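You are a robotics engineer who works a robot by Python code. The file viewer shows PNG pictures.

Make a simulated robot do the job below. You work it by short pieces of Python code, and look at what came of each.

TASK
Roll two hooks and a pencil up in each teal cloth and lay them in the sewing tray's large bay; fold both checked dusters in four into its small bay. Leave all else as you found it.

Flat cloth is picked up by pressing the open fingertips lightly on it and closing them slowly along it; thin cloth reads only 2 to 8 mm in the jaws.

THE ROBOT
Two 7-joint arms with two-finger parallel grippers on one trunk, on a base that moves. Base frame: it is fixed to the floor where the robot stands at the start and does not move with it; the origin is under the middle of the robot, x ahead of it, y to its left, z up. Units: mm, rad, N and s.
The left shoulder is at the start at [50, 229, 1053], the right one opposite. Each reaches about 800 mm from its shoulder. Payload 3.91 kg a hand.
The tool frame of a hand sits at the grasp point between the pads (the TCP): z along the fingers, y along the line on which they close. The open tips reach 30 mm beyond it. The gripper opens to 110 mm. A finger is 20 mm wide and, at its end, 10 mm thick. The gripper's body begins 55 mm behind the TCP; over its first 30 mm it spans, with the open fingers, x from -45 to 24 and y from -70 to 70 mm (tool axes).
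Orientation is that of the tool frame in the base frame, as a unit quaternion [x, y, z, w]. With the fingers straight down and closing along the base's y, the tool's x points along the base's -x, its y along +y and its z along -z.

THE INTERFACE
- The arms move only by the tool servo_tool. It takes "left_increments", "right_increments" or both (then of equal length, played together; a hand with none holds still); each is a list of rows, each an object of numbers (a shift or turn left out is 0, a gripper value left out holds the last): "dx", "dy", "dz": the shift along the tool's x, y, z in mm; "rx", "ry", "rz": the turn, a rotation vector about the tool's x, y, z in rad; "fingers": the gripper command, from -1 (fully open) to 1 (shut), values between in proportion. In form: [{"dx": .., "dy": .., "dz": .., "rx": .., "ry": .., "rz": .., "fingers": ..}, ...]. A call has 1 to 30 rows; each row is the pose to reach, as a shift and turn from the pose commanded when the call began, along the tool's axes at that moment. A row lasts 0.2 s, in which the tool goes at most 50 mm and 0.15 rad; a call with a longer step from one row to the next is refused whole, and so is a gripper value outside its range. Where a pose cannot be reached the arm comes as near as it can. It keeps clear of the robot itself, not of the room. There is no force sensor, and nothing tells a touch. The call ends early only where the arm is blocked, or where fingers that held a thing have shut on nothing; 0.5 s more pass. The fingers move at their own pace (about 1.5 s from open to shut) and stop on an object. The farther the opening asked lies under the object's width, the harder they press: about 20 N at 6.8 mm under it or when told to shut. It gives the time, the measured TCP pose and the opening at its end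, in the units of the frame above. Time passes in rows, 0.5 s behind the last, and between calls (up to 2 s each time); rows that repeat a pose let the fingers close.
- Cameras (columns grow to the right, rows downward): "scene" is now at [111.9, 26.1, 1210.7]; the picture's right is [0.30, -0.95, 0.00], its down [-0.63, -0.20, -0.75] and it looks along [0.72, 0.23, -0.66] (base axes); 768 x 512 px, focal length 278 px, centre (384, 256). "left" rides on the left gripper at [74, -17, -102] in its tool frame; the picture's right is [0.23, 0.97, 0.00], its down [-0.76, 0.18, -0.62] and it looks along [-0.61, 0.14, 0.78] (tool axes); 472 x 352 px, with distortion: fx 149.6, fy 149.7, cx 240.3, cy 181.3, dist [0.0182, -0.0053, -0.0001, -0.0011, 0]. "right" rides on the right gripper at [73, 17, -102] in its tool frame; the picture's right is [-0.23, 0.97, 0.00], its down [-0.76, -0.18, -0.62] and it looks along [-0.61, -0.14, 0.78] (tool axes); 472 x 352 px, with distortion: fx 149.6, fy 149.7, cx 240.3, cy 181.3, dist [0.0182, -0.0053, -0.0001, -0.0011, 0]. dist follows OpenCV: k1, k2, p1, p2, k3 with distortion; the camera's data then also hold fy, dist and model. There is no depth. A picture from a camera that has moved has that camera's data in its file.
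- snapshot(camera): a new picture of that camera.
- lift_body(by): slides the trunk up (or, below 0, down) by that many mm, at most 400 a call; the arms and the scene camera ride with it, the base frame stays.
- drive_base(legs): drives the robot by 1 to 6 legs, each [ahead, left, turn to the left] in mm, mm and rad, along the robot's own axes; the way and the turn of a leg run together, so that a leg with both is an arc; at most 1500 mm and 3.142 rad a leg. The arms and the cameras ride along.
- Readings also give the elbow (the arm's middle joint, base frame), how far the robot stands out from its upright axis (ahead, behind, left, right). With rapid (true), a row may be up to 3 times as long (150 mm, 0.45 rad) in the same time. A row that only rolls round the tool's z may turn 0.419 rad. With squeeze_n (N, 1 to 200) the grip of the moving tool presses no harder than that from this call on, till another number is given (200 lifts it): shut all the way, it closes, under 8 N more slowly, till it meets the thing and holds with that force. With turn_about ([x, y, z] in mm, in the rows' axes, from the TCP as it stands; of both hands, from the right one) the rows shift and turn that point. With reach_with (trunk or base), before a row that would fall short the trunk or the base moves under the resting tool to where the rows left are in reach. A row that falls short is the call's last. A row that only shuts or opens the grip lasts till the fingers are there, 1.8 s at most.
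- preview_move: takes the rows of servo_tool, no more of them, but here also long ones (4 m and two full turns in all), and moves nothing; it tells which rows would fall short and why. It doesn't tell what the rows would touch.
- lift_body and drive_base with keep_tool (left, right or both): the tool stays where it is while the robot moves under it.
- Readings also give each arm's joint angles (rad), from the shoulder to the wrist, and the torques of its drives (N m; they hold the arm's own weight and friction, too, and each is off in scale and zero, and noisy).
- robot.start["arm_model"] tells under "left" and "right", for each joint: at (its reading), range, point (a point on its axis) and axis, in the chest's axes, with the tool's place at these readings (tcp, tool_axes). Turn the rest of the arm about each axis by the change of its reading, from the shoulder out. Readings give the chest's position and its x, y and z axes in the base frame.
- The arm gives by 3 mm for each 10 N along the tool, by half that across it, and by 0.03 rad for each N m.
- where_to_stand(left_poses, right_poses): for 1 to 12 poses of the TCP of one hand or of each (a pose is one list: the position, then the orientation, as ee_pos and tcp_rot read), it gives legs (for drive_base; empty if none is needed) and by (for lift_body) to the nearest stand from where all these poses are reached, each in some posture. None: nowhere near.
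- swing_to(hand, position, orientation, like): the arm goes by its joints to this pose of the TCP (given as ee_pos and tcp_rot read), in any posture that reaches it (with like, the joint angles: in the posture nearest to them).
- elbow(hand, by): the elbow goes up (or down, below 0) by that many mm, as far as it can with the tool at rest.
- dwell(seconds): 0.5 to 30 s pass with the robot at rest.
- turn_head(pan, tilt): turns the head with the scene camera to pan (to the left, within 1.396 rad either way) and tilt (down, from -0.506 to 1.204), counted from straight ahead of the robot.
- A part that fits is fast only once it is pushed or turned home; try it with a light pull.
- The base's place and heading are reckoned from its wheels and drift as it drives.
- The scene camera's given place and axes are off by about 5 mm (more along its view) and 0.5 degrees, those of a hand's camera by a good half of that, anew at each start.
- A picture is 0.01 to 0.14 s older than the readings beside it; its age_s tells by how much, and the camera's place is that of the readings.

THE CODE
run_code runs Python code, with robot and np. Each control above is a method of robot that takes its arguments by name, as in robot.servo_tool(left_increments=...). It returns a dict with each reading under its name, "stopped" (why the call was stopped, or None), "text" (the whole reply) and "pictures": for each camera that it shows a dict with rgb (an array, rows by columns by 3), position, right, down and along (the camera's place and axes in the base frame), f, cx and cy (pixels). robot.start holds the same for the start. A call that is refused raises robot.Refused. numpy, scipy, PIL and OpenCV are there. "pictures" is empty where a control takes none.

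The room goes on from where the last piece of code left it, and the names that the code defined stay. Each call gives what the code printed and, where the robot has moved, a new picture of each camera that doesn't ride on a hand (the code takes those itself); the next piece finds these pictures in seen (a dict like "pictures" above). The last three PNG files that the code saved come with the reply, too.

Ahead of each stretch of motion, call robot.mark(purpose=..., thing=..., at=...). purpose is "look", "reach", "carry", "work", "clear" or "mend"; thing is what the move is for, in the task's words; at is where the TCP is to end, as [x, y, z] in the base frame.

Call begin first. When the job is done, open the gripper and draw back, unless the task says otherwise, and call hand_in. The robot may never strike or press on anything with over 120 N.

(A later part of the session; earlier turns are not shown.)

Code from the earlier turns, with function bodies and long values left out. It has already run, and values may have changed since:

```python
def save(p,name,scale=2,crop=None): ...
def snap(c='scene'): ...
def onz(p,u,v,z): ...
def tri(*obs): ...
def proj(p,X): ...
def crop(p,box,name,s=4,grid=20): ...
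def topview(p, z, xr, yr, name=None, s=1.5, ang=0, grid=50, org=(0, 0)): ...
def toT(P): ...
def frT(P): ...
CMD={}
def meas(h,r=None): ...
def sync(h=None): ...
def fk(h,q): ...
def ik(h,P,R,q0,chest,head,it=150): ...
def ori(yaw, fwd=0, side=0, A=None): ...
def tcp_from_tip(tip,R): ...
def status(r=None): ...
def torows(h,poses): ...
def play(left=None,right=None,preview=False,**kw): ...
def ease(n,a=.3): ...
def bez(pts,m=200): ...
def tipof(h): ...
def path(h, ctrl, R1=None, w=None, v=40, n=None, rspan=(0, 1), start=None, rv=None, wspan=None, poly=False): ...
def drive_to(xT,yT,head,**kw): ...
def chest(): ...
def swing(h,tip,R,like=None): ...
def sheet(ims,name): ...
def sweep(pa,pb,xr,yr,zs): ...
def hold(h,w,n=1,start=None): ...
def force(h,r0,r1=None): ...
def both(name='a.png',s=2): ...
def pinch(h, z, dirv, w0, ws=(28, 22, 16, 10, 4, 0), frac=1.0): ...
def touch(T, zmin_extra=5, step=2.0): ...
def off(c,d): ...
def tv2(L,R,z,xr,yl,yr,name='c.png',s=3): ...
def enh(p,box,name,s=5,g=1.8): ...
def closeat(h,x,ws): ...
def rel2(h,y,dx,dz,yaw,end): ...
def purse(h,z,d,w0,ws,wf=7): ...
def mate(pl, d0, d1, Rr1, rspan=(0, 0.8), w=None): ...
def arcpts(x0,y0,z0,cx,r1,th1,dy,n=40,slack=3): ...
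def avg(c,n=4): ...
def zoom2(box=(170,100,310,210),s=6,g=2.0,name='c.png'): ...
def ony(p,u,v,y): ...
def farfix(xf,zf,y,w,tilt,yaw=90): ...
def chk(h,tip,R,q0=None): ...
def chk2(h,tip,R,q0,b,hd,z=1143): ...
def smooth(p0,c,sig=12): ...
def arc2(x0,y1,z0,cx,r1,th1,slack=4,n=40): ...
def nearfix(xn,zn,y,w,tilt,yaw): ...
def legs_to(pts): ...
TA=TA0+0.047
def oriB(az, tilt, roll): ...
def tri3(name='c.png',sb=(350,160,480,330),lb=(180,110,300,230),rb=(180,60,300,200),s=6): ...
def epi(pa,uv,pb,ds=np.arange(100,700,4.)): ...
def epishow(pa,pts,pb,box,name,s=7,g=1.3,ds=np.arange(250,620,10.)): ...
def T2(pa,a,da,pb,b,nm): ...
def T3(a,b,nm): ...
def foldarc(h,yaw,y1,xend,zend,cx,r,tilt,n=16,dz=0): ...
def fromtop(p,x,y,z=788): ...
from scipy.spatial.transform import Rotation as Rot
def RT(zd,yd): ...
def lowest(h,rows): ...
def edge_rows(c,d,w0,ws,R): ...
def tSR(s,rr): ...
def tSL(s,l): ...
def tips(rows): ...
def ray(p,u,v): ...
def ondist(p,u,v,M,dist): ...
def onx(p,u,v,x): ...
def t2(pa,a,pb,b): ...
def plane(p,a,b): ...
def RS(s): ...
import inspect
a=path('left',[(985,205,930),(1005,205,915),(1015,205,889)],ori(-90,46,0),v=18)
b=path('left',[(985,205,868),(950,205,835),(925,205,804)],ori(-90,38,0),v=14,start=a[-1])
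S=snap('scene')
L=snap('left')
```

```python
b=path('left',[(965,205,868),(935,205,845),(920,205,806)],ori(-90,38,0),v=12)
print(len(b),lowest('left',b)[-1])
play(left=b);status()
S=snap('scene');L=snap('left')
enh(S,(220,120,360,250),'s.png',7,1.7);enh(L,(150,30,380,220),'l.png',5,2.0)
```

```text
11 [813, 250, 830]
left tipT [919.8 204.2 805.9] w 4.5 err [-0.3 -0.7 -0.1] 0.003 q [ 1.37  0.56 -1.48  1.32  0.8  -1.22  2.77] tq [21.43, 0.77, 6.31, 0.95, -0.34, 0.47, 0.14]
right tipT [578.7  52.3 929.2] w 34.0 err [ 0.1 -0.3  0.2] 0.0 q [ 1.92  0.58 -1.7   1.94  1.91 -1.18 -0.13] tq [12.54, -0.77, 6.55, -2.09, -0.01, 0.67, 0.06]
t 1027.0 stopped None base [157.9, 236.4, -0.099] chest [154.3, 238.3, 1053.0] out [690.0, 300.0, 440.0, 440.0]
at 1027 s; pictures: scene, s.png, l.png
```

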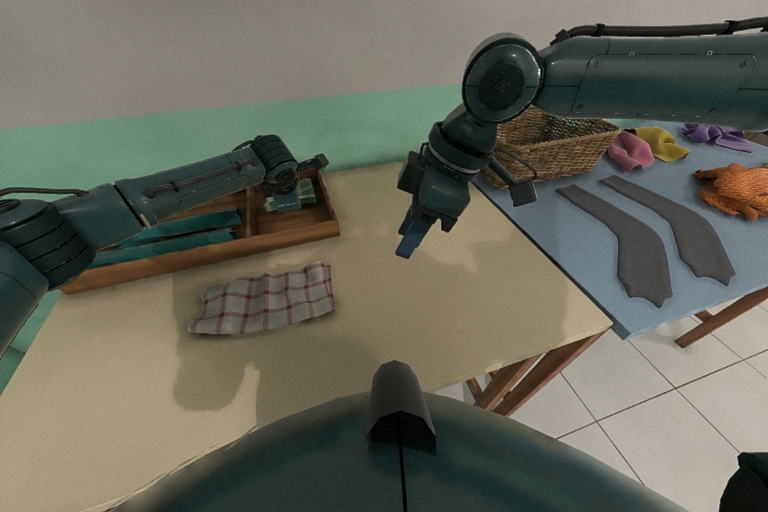

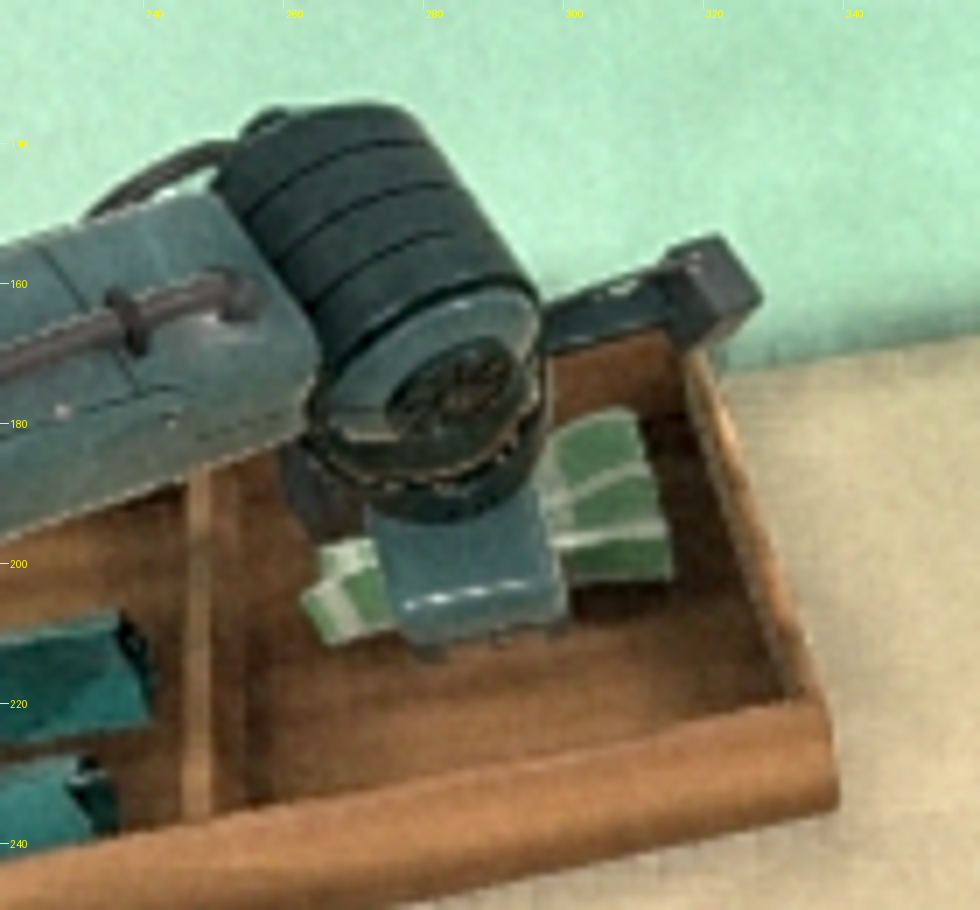

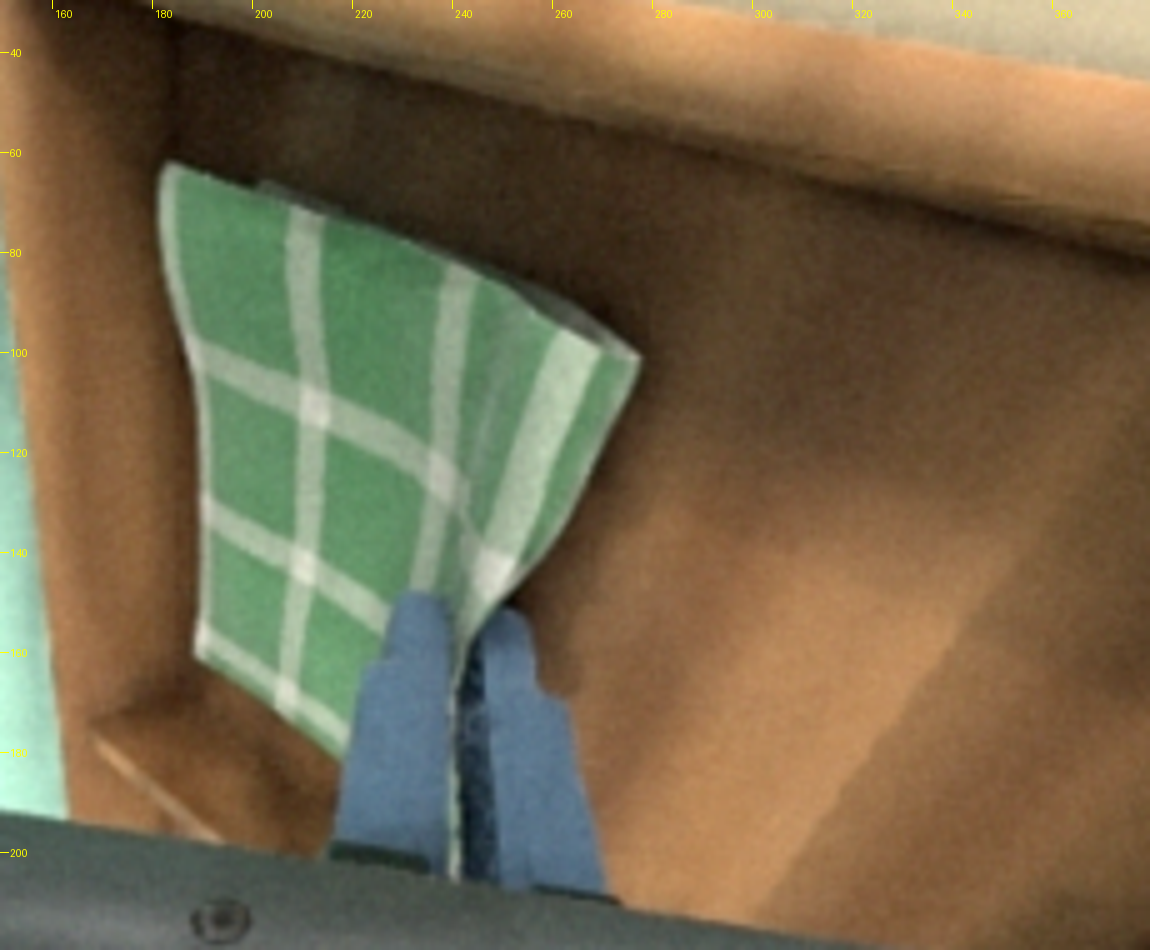

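```python
robot.mark(purpose='clear',thing='green checked duster',at=frT([830,230,900]).round().tolist())
a=path('left',[(921,205,802)],None,w=19,n=2)
a+=hold('left',19,2,start=a[-1])
b=path('left',[(905,205,806),(885,205,815),(868,205,850),(835,225,905)],ori(-90,25,0),v=16,start=a[-1],rspan=(0.1,1))
print(np.c_[tips(b).round(),lowest('left',b)])
play(left=a+b);status()
S=snap('scene');L=snap('left')
enh(S,(220,120,360,250),'s.png',7,1.7);enh(L,(100,30,380,220),'l.png',4,2.0)
```

```text
[[917. 205. 803. 809. 250. 827.]
 [909. 205. 806. 801. 250. 830.]
 [898. 205. 813. 791. 250. 839.]
 [888. 206. 823. 781. 251. 852.]
 [878. 207. 835. 773. 252. 867.]
 [870. 209. 847. 765. 254. 882.]
 [862. 212. 859. 759. 257. 897.]
 [855. 215. 872. 752. 260. 912.]
 [847. 218. 884. 746. 263. 927.]
 [841. 221. 895. 741. 266. 940.]
 [837. 224. 902. 737. 269. 948.]
 [835. 225. 905. 736. 270. 952.]]
left tipT [834.8 224.6 905.5] w 18.5 err [-0.3 -0.4  0.4] 0.006 q [ 1.55  0.69 -1.38  1.58  1.14 -1.58  2.74] tq [18.63, 0.12, 6.37, 0.68, -0.32, 0.28, 0.11]
right tipT [578.7  52.1 929.4] w 34.0 err [ 0.2 -0.5  0.4] 0.0 q [ 1.92  0.58 -1.7   1.94  1.91 -1.18 -0.13] tq [12.58, -1.22, 6.32, -1.56, 0.01, 0.66, 0.0]
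t 1030.6 stopped None base [157.8, 236.4, -0.099] chest [154.2, 238.2, 1053.2] out [610.0, 300.0, 480.0, 440.0]
at 1031 s; pictures: scene, s.png, l.png
```

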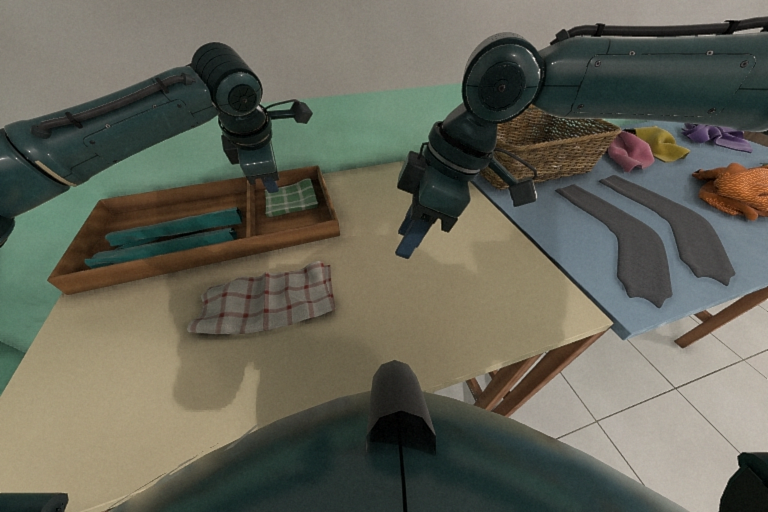

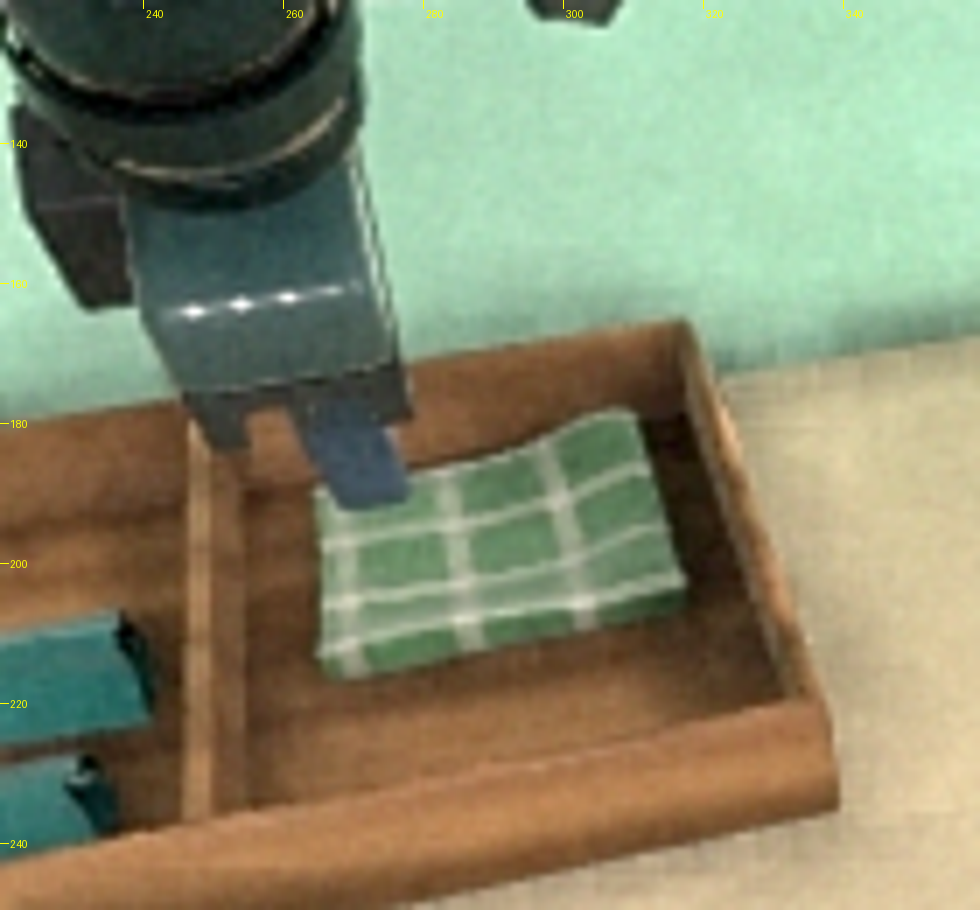

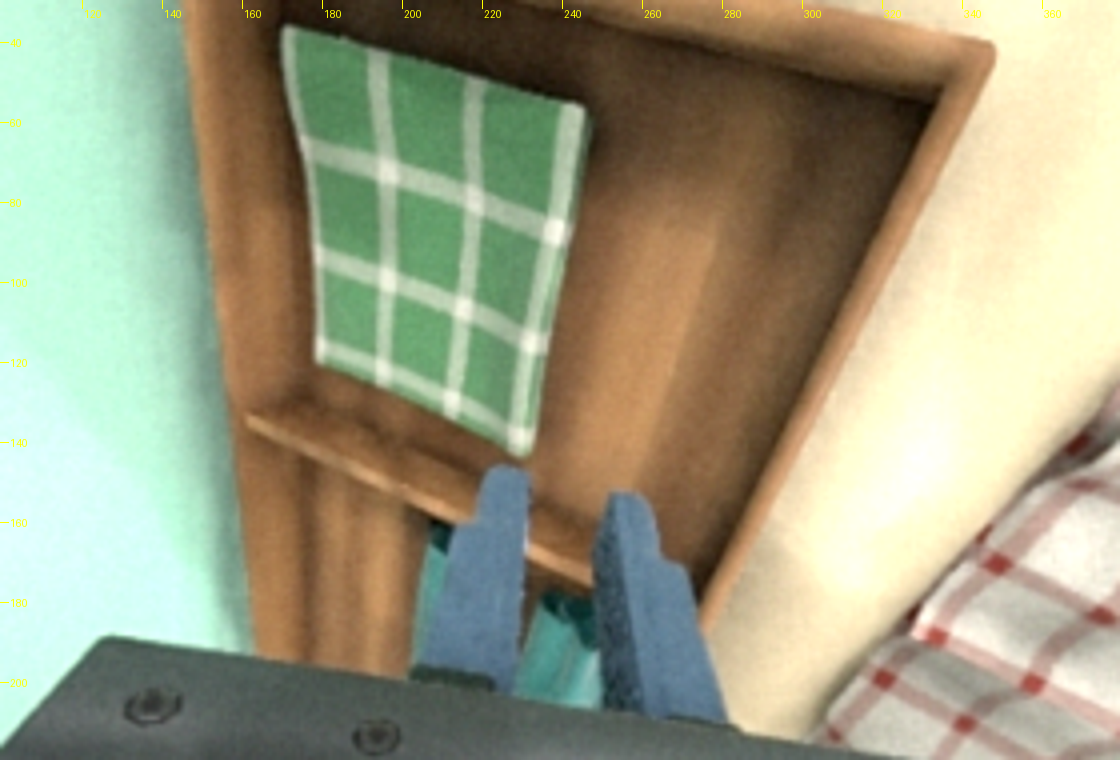

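```python
S=avg('scene',6);L=avg('left',6);Rr=avg('right',4)
S2=dict(S);S2['rgb']=np.clip(S['rgb']*1.7,0,255).astype(np.uint8)
topview(S2,784,(540,780),(120,460),'t.png',s=4,ang=TA,grid=25)
enh(S,(175,250,350,345),'s.png',8,1.7)
enh(L,(290,100,472,300),'l.png',5,1.5)
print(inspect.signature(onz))
for px,lp in (((265,213),(229,142)),((317,203),(245,57)),((310,178),(171,37))):
    print(tSL(px,lp))
```

```text
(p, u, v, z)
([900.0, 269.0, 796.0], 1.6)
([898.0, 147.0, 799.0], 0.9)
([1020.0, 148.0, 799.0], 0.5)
at 1031 s; pictures: t.png, s.png, l.png
```

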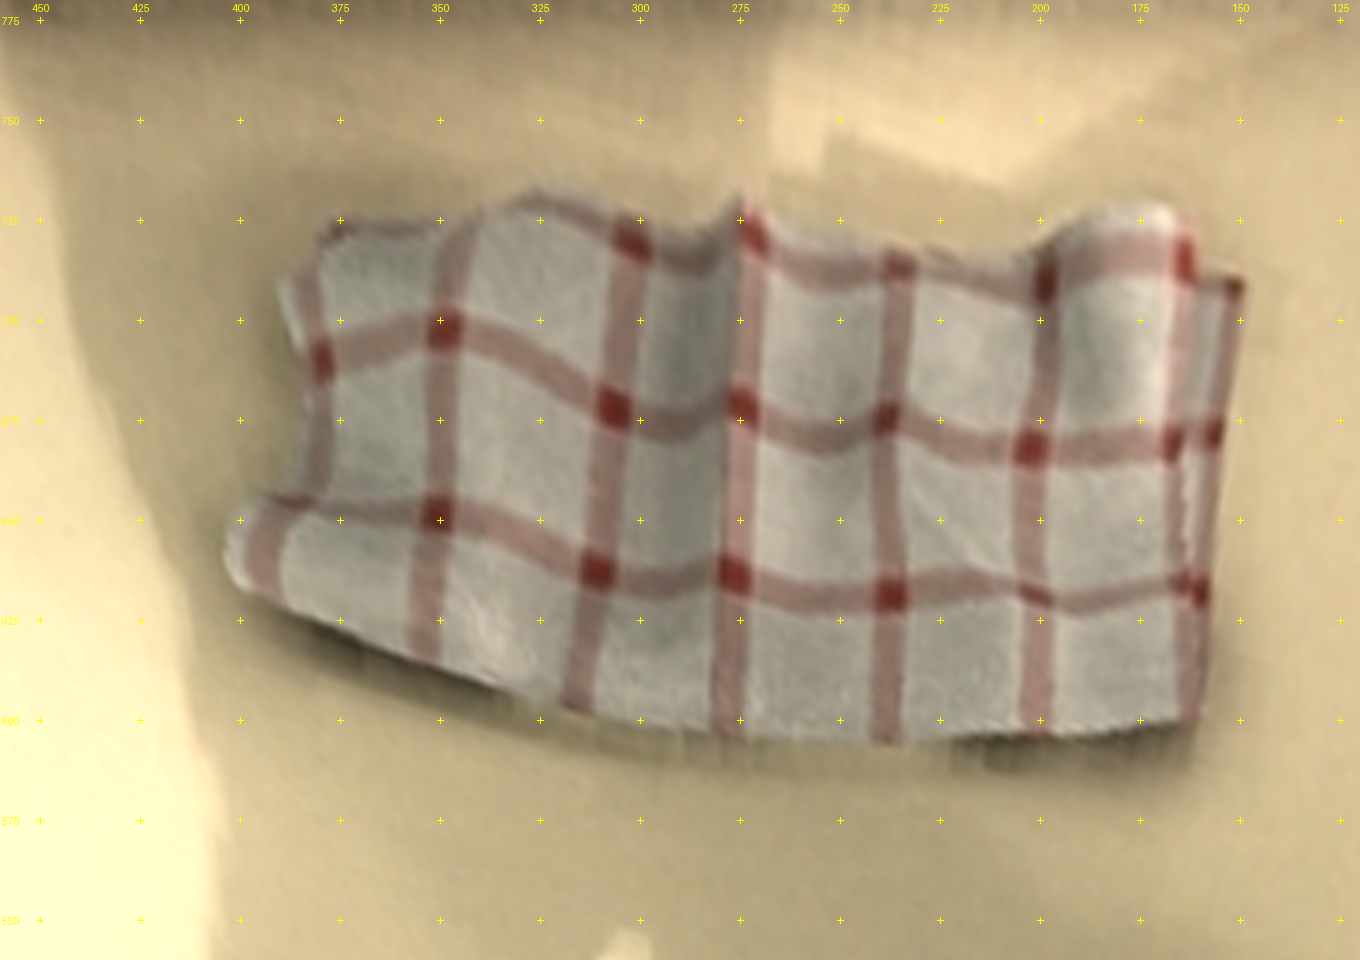

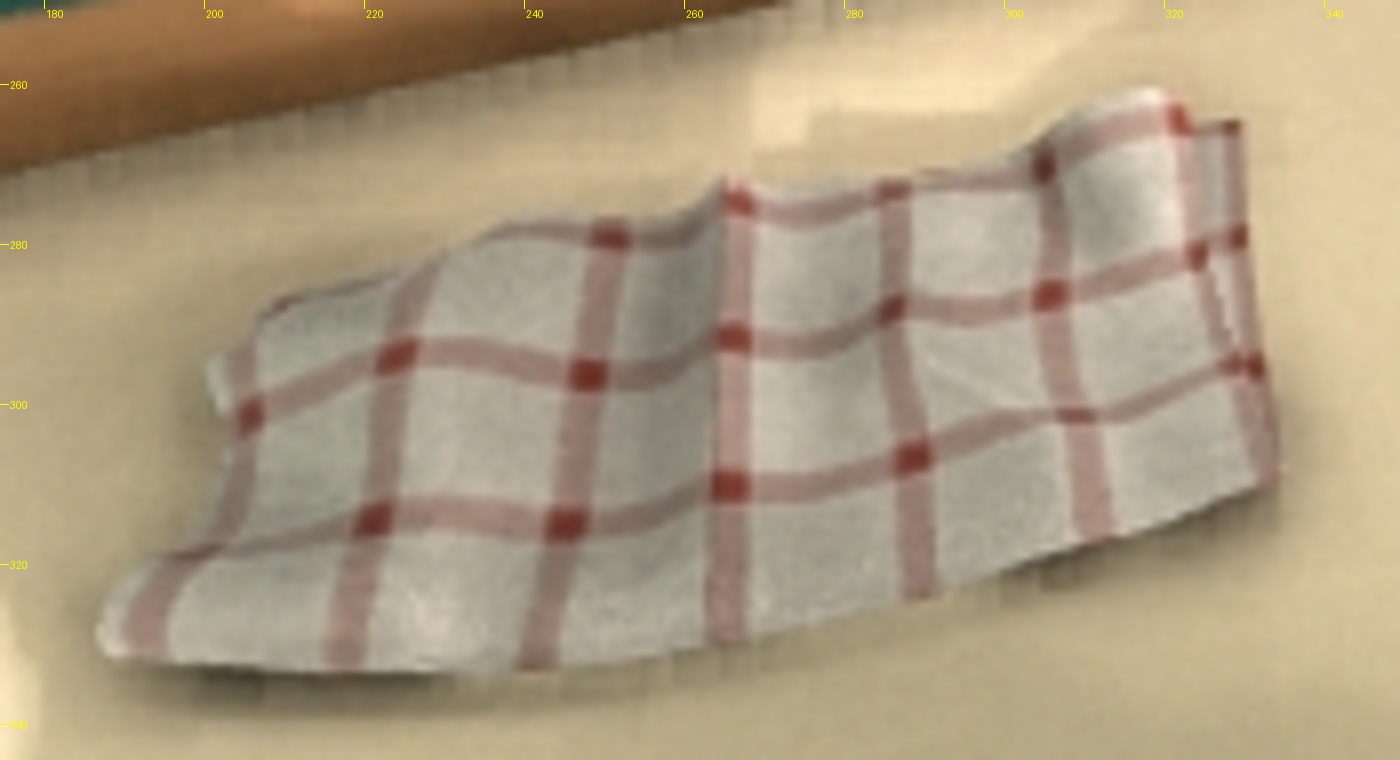

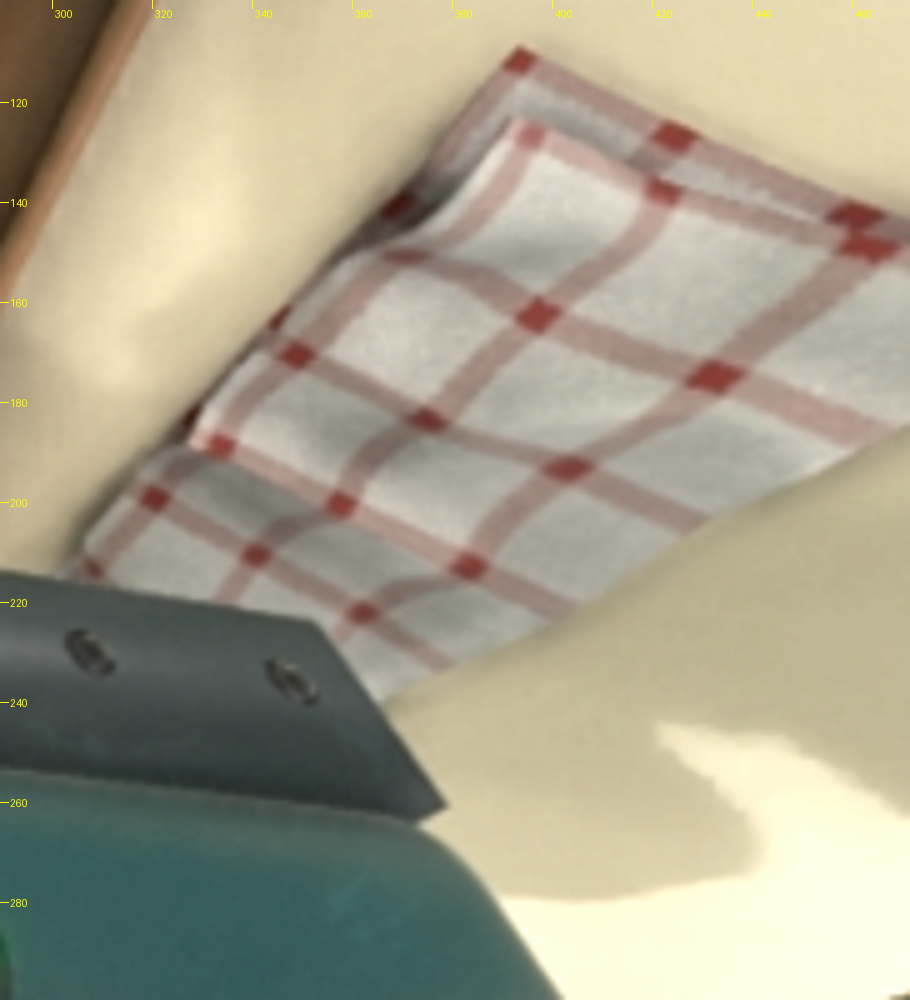

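```python
def yawinfo(h):
    M=(Rot.from_euler('z',-TA)*CMD[h][1]).as_matrix();print(h,'x',M[:,0].round(2),'z',M[:,2].round(2))
yawinfo('left');yawinfo('right')
Rm=ori(180,10,0)
a1=path('left',[(790,280,905),(755,320,895)],Rm,n=12)
a1=[(p,R,w) for p,R,w in a1]
# one flowing turn of 180 deg through 'camera toward me'
def turnpath(h,ctrl,f,w,n):
    base=path(h,ctrl,None,w=w,n=n);T=tips(base);out=[]
    for s,t,b in zip(ease(n),T,base):
        R=f(s);out.append((tcp_from_tip(frT(t),R),R,b[2]))
    return out
al=turnpath('left',[(770,300,910),(700,360,900),(695,355,850)],lambda s:ori(-90-180*s,25*(1-s),0),34,28)
ar=path('right',[(640,100,920),(690,175,890),(690,178,850)],ori(-90,0,0),w=34,n=28)
print(max((al[i+1][1]*al[i][1].inv()).magnitude() for i in range(27)))
play(left=al,right=ar,preview=True);
```

```text
left x [ 0. -1.  0.] z [ 0.42  0.   -0.91]
right x [-0.4  -0.85 -0.34] z [ 0.14  0.31 -0.94]
0.1446223856860669
left hand would fall short: row 28 (row 28: joint 6, 7 at its end (1 is at the shoulder); short by 1.0 mm and 2.775 rad; another posture of the arm reaches the last pose; with reach_with the robot looks for a place from which the rows are in reach)
at 1031 s; pictures: scene
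```

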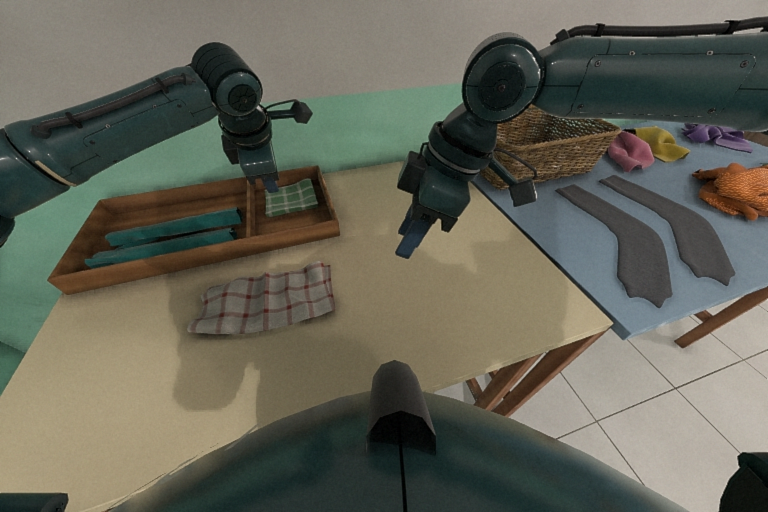

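```python
al=turnpath('left',[(770,300,910),(700,362,900),(695,358,855)],lambda s:ori(-90-172*s,25*(1-s),0),34,27)
ar=path('right',[(640,100,920),(690,175,890),(690,178,850)],ori(-90,0,0),w=34,n=27)
r=play(left=al,right=ar,preview=True)
if 'every row' in r['text']:
    robot.mark(purpose='reach',thing='red checked duster',at=frT([695,358,811]).round().tolist())
    play(left=al,right=ar);status()
    S=avg('scene',3);L=avg('left',3);Rr=avg('right',3)
    enh(L,(120,20,360,220),'l.png',5,1.7);enh(Rr,(120,20,360,220),'r.png',5,1.4);enh(S,(175,230,350,345),'s.png',7,1.7)
```

```text
every row is in reach
left tipT [695.1 357.6 855.5] w 33.5 err [ 0.2 -0.5  0.5] 0.006 q [ 1.5   1.15 -1.41  1.95  1.58 -1.67 -0.31] tq [13.41, 0.23, 5.93, 0.12, 0.01, 0.06, 0.12]
right tipT [689.5 178.5 850.2] w 34.0 err [-0.4  0.4  0.2] 0.004 q [ 1.74 -0.23 -1.78  1.01  1.85 -1.45 -0.68] tq [14.92, 0.52, 5.16, -1.85, -0.12, 0.33, 0.08]
t 1037.1 stopped None base [157.9, 236.4, -0.099] chest [154.6, 238.3, 1054.7] out [530.0, 300.0, 570.0, 300.0]
at 1037 s; pictures: scene, l.png, r.png, s.png
```

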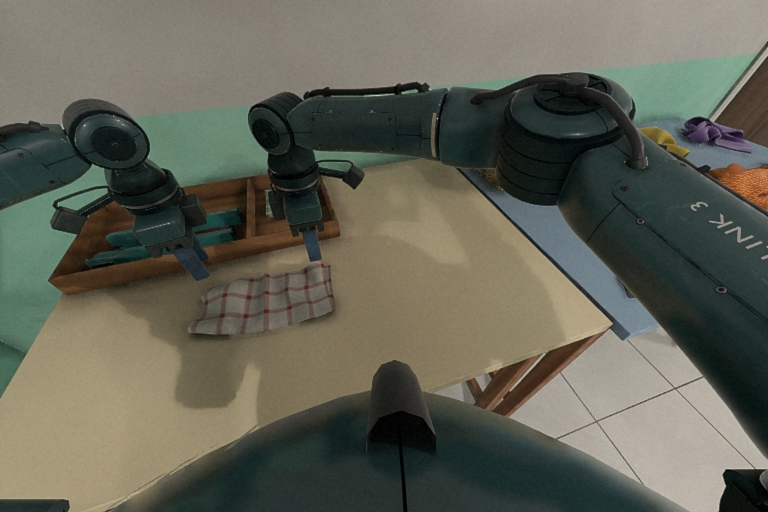

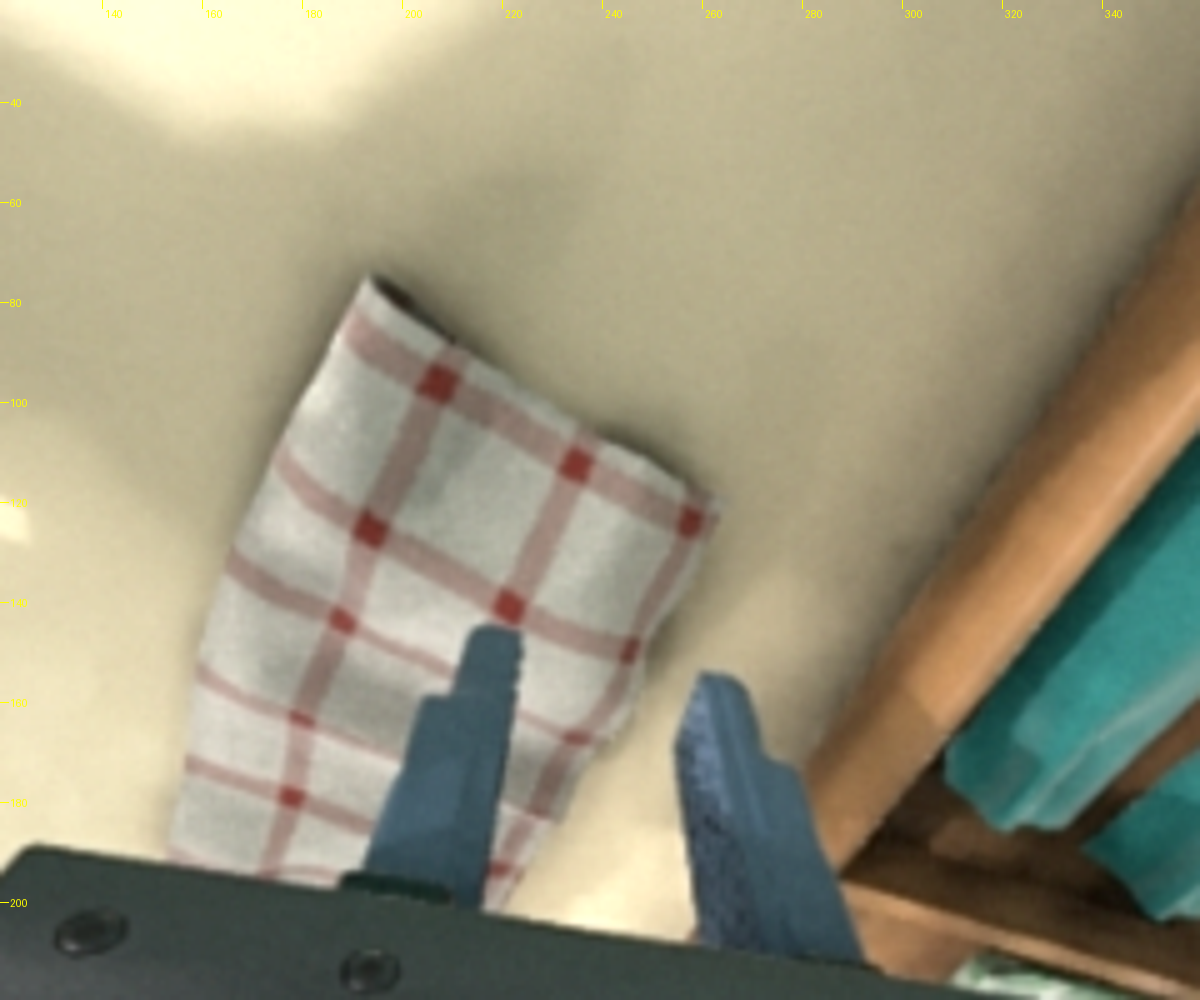

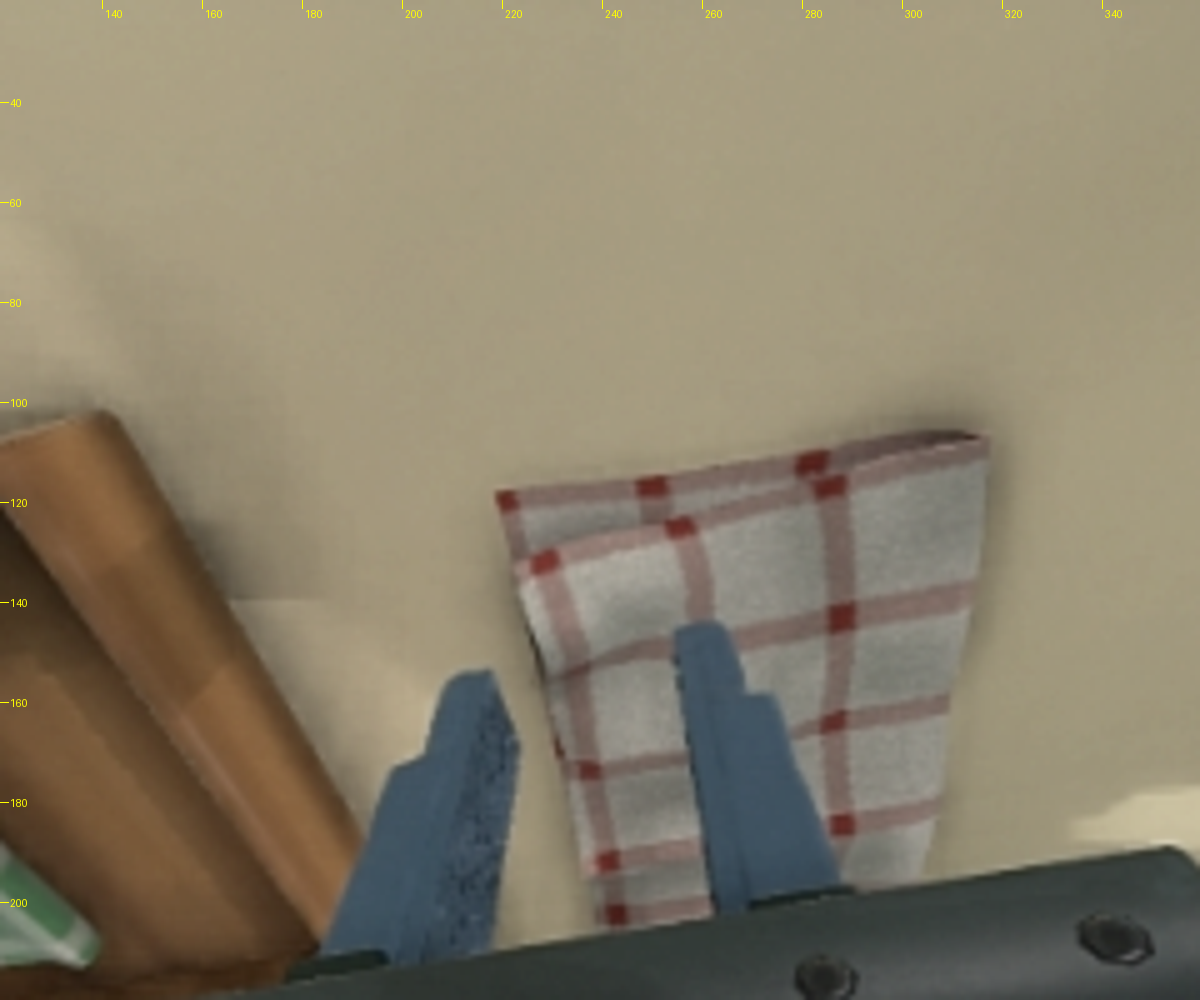

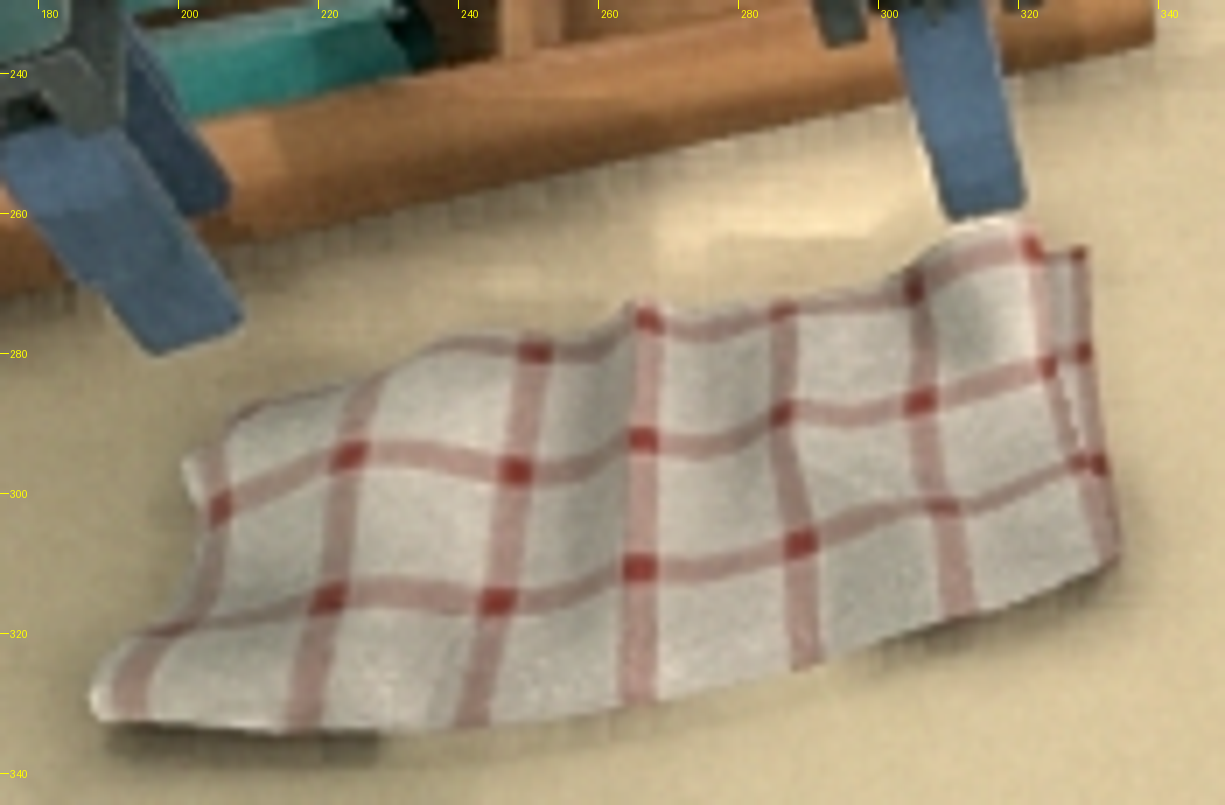

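```python
for n,px,lp in (('A',(205.7,302),(235,112.3)),('B',(224.3,294.5),(221.5,141)),('C',(221.3,315),(193.5,125)),('fold',(188,330),(194,75)),('corner',(210,288),(257.5,124)),('D',(198,319.5),(207.5,96)),('E',(227,284),(245.5,149.5)),('F',(251,280),(235,167))):
    print(n,tSL(px,lp))
for n,px,lp in (('cr',(321.5,264.5),(228.5,132)),('2',(324,281.5),(255.5,125)),('bot',(328.5,265.5),(220.7,119.5)),('3',(305,270.5),(234,154)),('4',(286.3,274),(237.5,173.5)),('5',(308.5,302),(288,143))):
    print(n,tSR(px,lp))
L2=dict(L);L2['rgb']=np.clip(L['rgb']*1.6,0,255).astype(np.uint8)
topview(L2,786,(580,760),(280,440),'tl.png',s=5,ang=TA,grid=20)
R2=dict(Rr);R2['rgb']=np.clip(Rr['rgb']*1.4,0,255).astype(np.uint8)
topview(R2,786,(580,760),(120,280),'tr.png',s=5,ang=TA,grid=20);
```

```text
A ([679.0, 380.0, 789.0], 0.2)
B ([674.0, 344.0, 802.0], 0.1)
C ([635.0, 348.0, 796.0], 0.3)
fold ([626.0, 399.0, 792.0], 0.1)
corner ([712.0, 377.0, 787.0], 0.0)
D ([643.0, 386.0, 791.0], 1.0)
E ([707.0, 343.0, 795.0], 2.6)
F ([707.0, 304.0, 788.0], 0.0)
cr ([702.0, 170.0, 797.0], 0.7)
2 ([667.0, 172.0, 786.0], 0.4)
bot ([710.0, 157.0, 782.0], 0.5)
3 ([704.0, 204.0, 789.0], 0.1)
4 ([708.0, 240.0, 788.0], 0.0)
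5 ([628.0, 207.0, 787.0], 0.4)
at 1037 s; pictures: tl.png, tr.png
```

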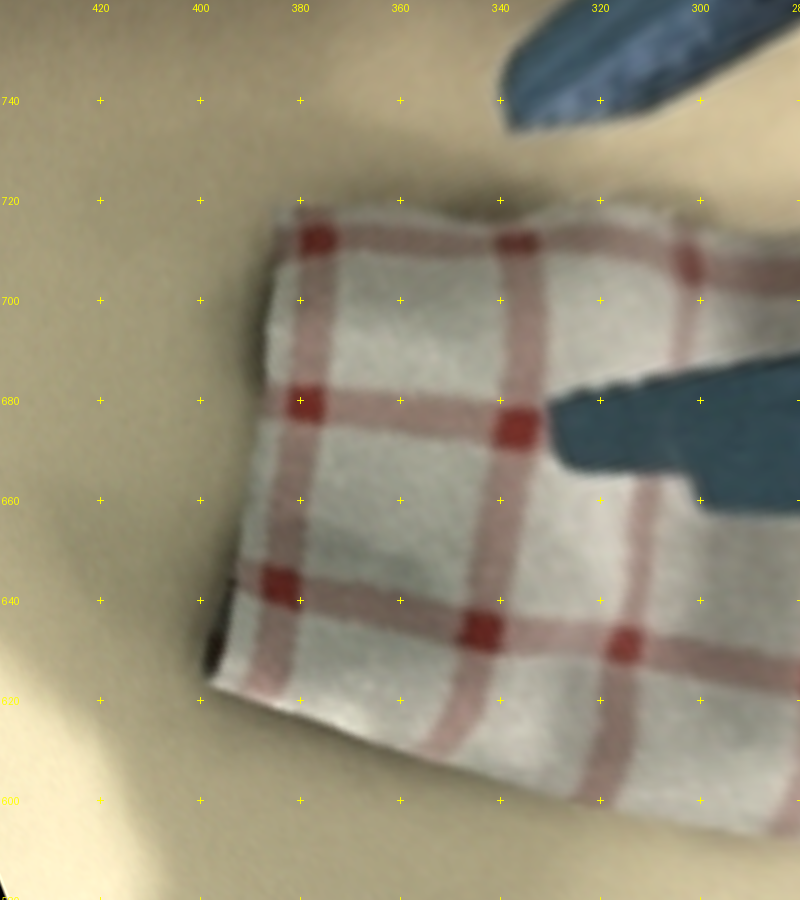

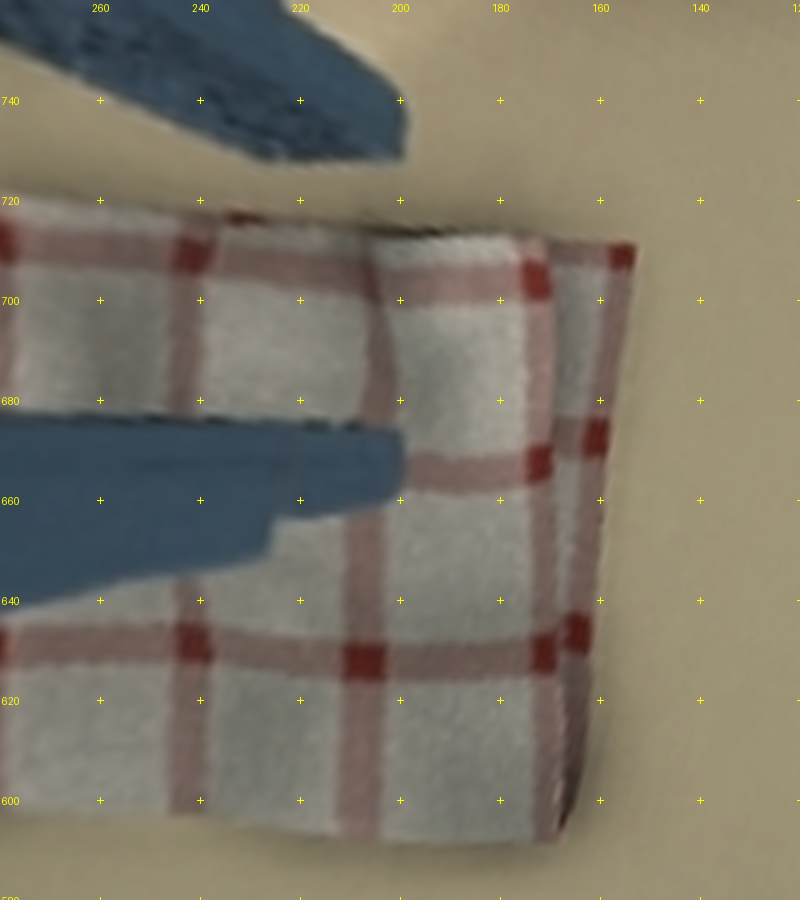

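```python
Rl=ori(85,0,0);Rg=ori(-93,0,0)
al=path('left',[(690,363,815),(690,363,787)],Rl,n=6,rspan=(0,.8));al+=path('left',[(690,363,780.3)],Rl,n=2,start=al[-1])
ar=path('right',[(682,184,815),(682,184,788)],Rg,n=6,rspan=(0,.8));ar+=path('right',[(682,184,781.2)],Rg,n=2,start=ar[-1])
robot.mark(purpose='reach',thing='red checked duster',at=frT([690,363,810]).round().tolist())
play(left=al,right=ar);status()
S=snap('scene');L=snap('left');Rr=snap('right')
enh(L,(160,60,320,220),'l.png',5,1.7);enh(Rr,(160,60,320,220),'r.png',5,1.4)
```

```text
left tipT [689.9 362.9 781.8] w 33.5 err [-0.2 -0.1  1.5] 0.004 q [ 1.39  1.17 -1.53  1.96  1.46 -1.48 -0.55] tq [10.75, 0.48, 5.46, 0.19, -0.12, 0.24, 0.1]
right tipT [681.7 185.1 784.4] w 34.0 err [-0.3  1.   3.2] 0.005 q [ 1.64 -0.25 -1.87  1.02  1.8  -1.34 -0.6 ] tq [12.34, -0.49, 3.45, -1.0, -0.18, 0.52, 0.05]
t 1038.9 stopped None base [157.8, 236.4, -0.099] chest [153.7, 238.1, 1054.1] out [520.0, 300.0, 570.0, 300.0]
at 1039 s; pictures: scene, l.png, r.png
```

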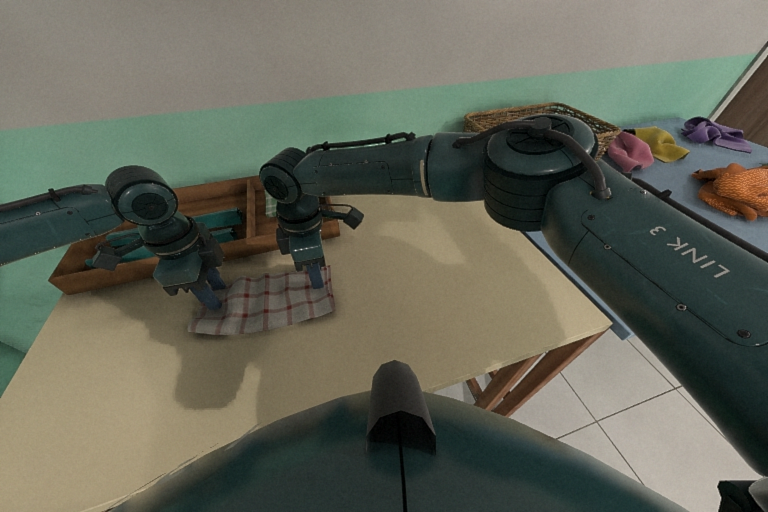

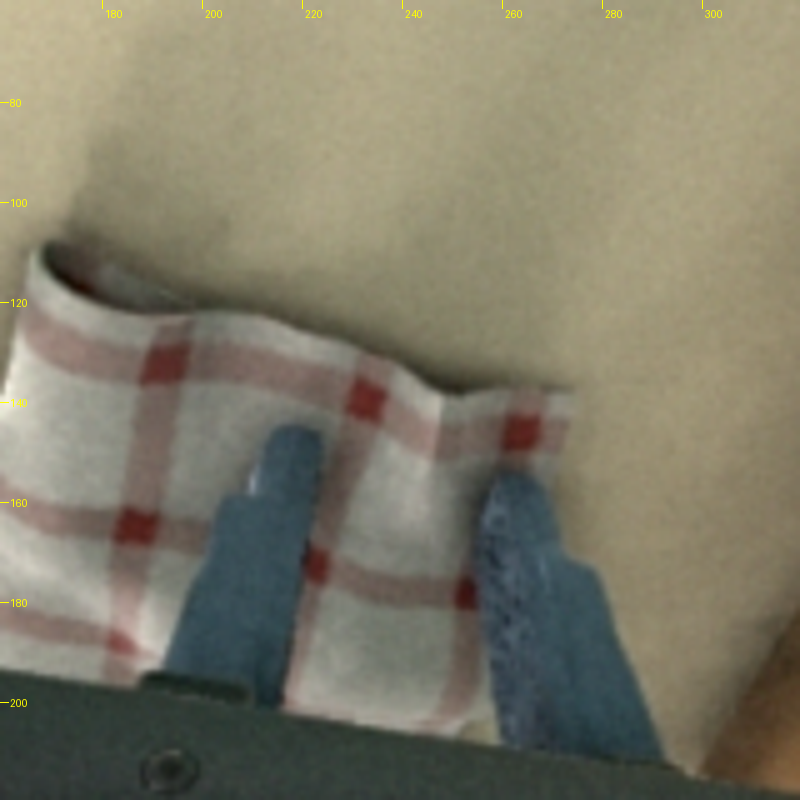

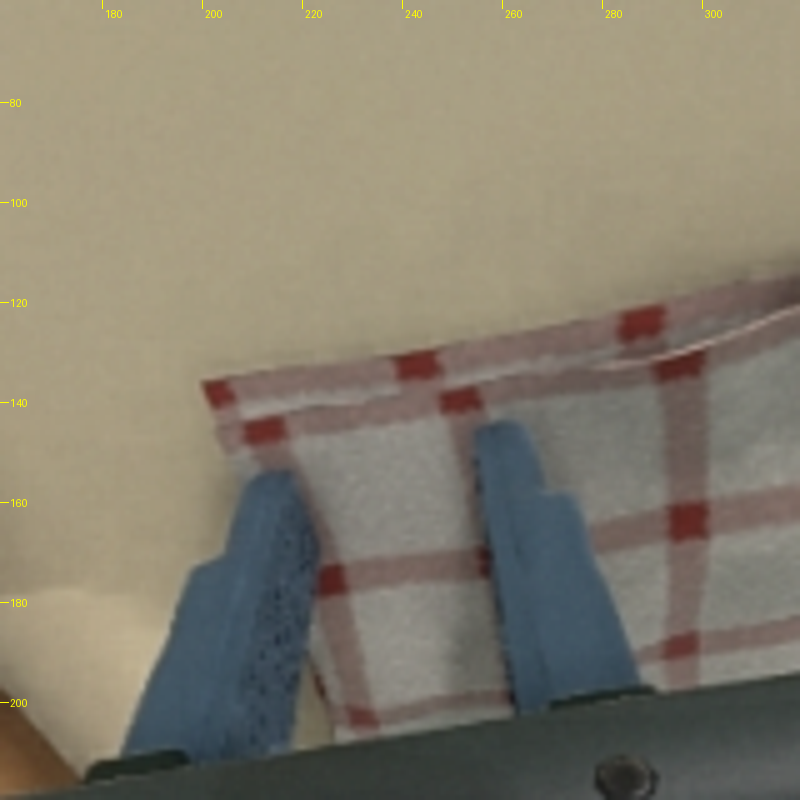

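```python
robot.mark(purpose='work',thing='red checked duster',at=frT([680,363,860]).round().tolist())
al=[];ar=[]
pl=path('left',[(690,363,780.0)],n=1)[-1];pr=path('right',[(682,184,781.8)],n=1)[-1]
for w in (28,22,16,10,4,0,0):
    al+=hold('left',w,1,start=pl);ar+=hold('right',w,1,start=pr)
al+=path('left',[(688,364,800),(678,366,830)],ori(88,0,0),n=5,start=al[-1])
ar+=path('right',[(681,184,800),(674,182,830)],ori(-91,0,0),n=5,start=ar[-1])
play(left=al,right=ar);status()
S=snap('scene');L=snap('left');Rr=snap('right')
enh(L,(140,60,340,220),'l.png',5,1.7);enh(Rr,(140,60,340,220),'r.png',5,1.4);enh(S,(165,230,350,345),'s.png',7,1.7)
```

```text
left tipT [678.3 365.3 830.6] w 4.2 err [ 0.2 -0.6  0.6] 0.005 q [ 1.47  1.21 -1.46  2.03  1.54 -1.6  -0.48] tq [12.62, 0.75, 5.92, 0.48, 0.06, -0.11, 0.15]
right tipT [673.1 183.1 830.5] w 4.0 err [-0.9  1.1  0.5] 0.004 q [ 1.74 -0.21 -1.83  1.1   1.86 -1.39 -0.61] tq [14.03, 0.78, 5.85, -1.76, 0.04, 0.22, -0.04]
t 1043.1 stopped None base [157.8, 236.4, -0.099] chest [154.3, 238.2, 1052.7] out [510.0, 300.0, 580.0, 300.0]
at 1043 s; pictures: scene, l.png, r.png, s.png
```

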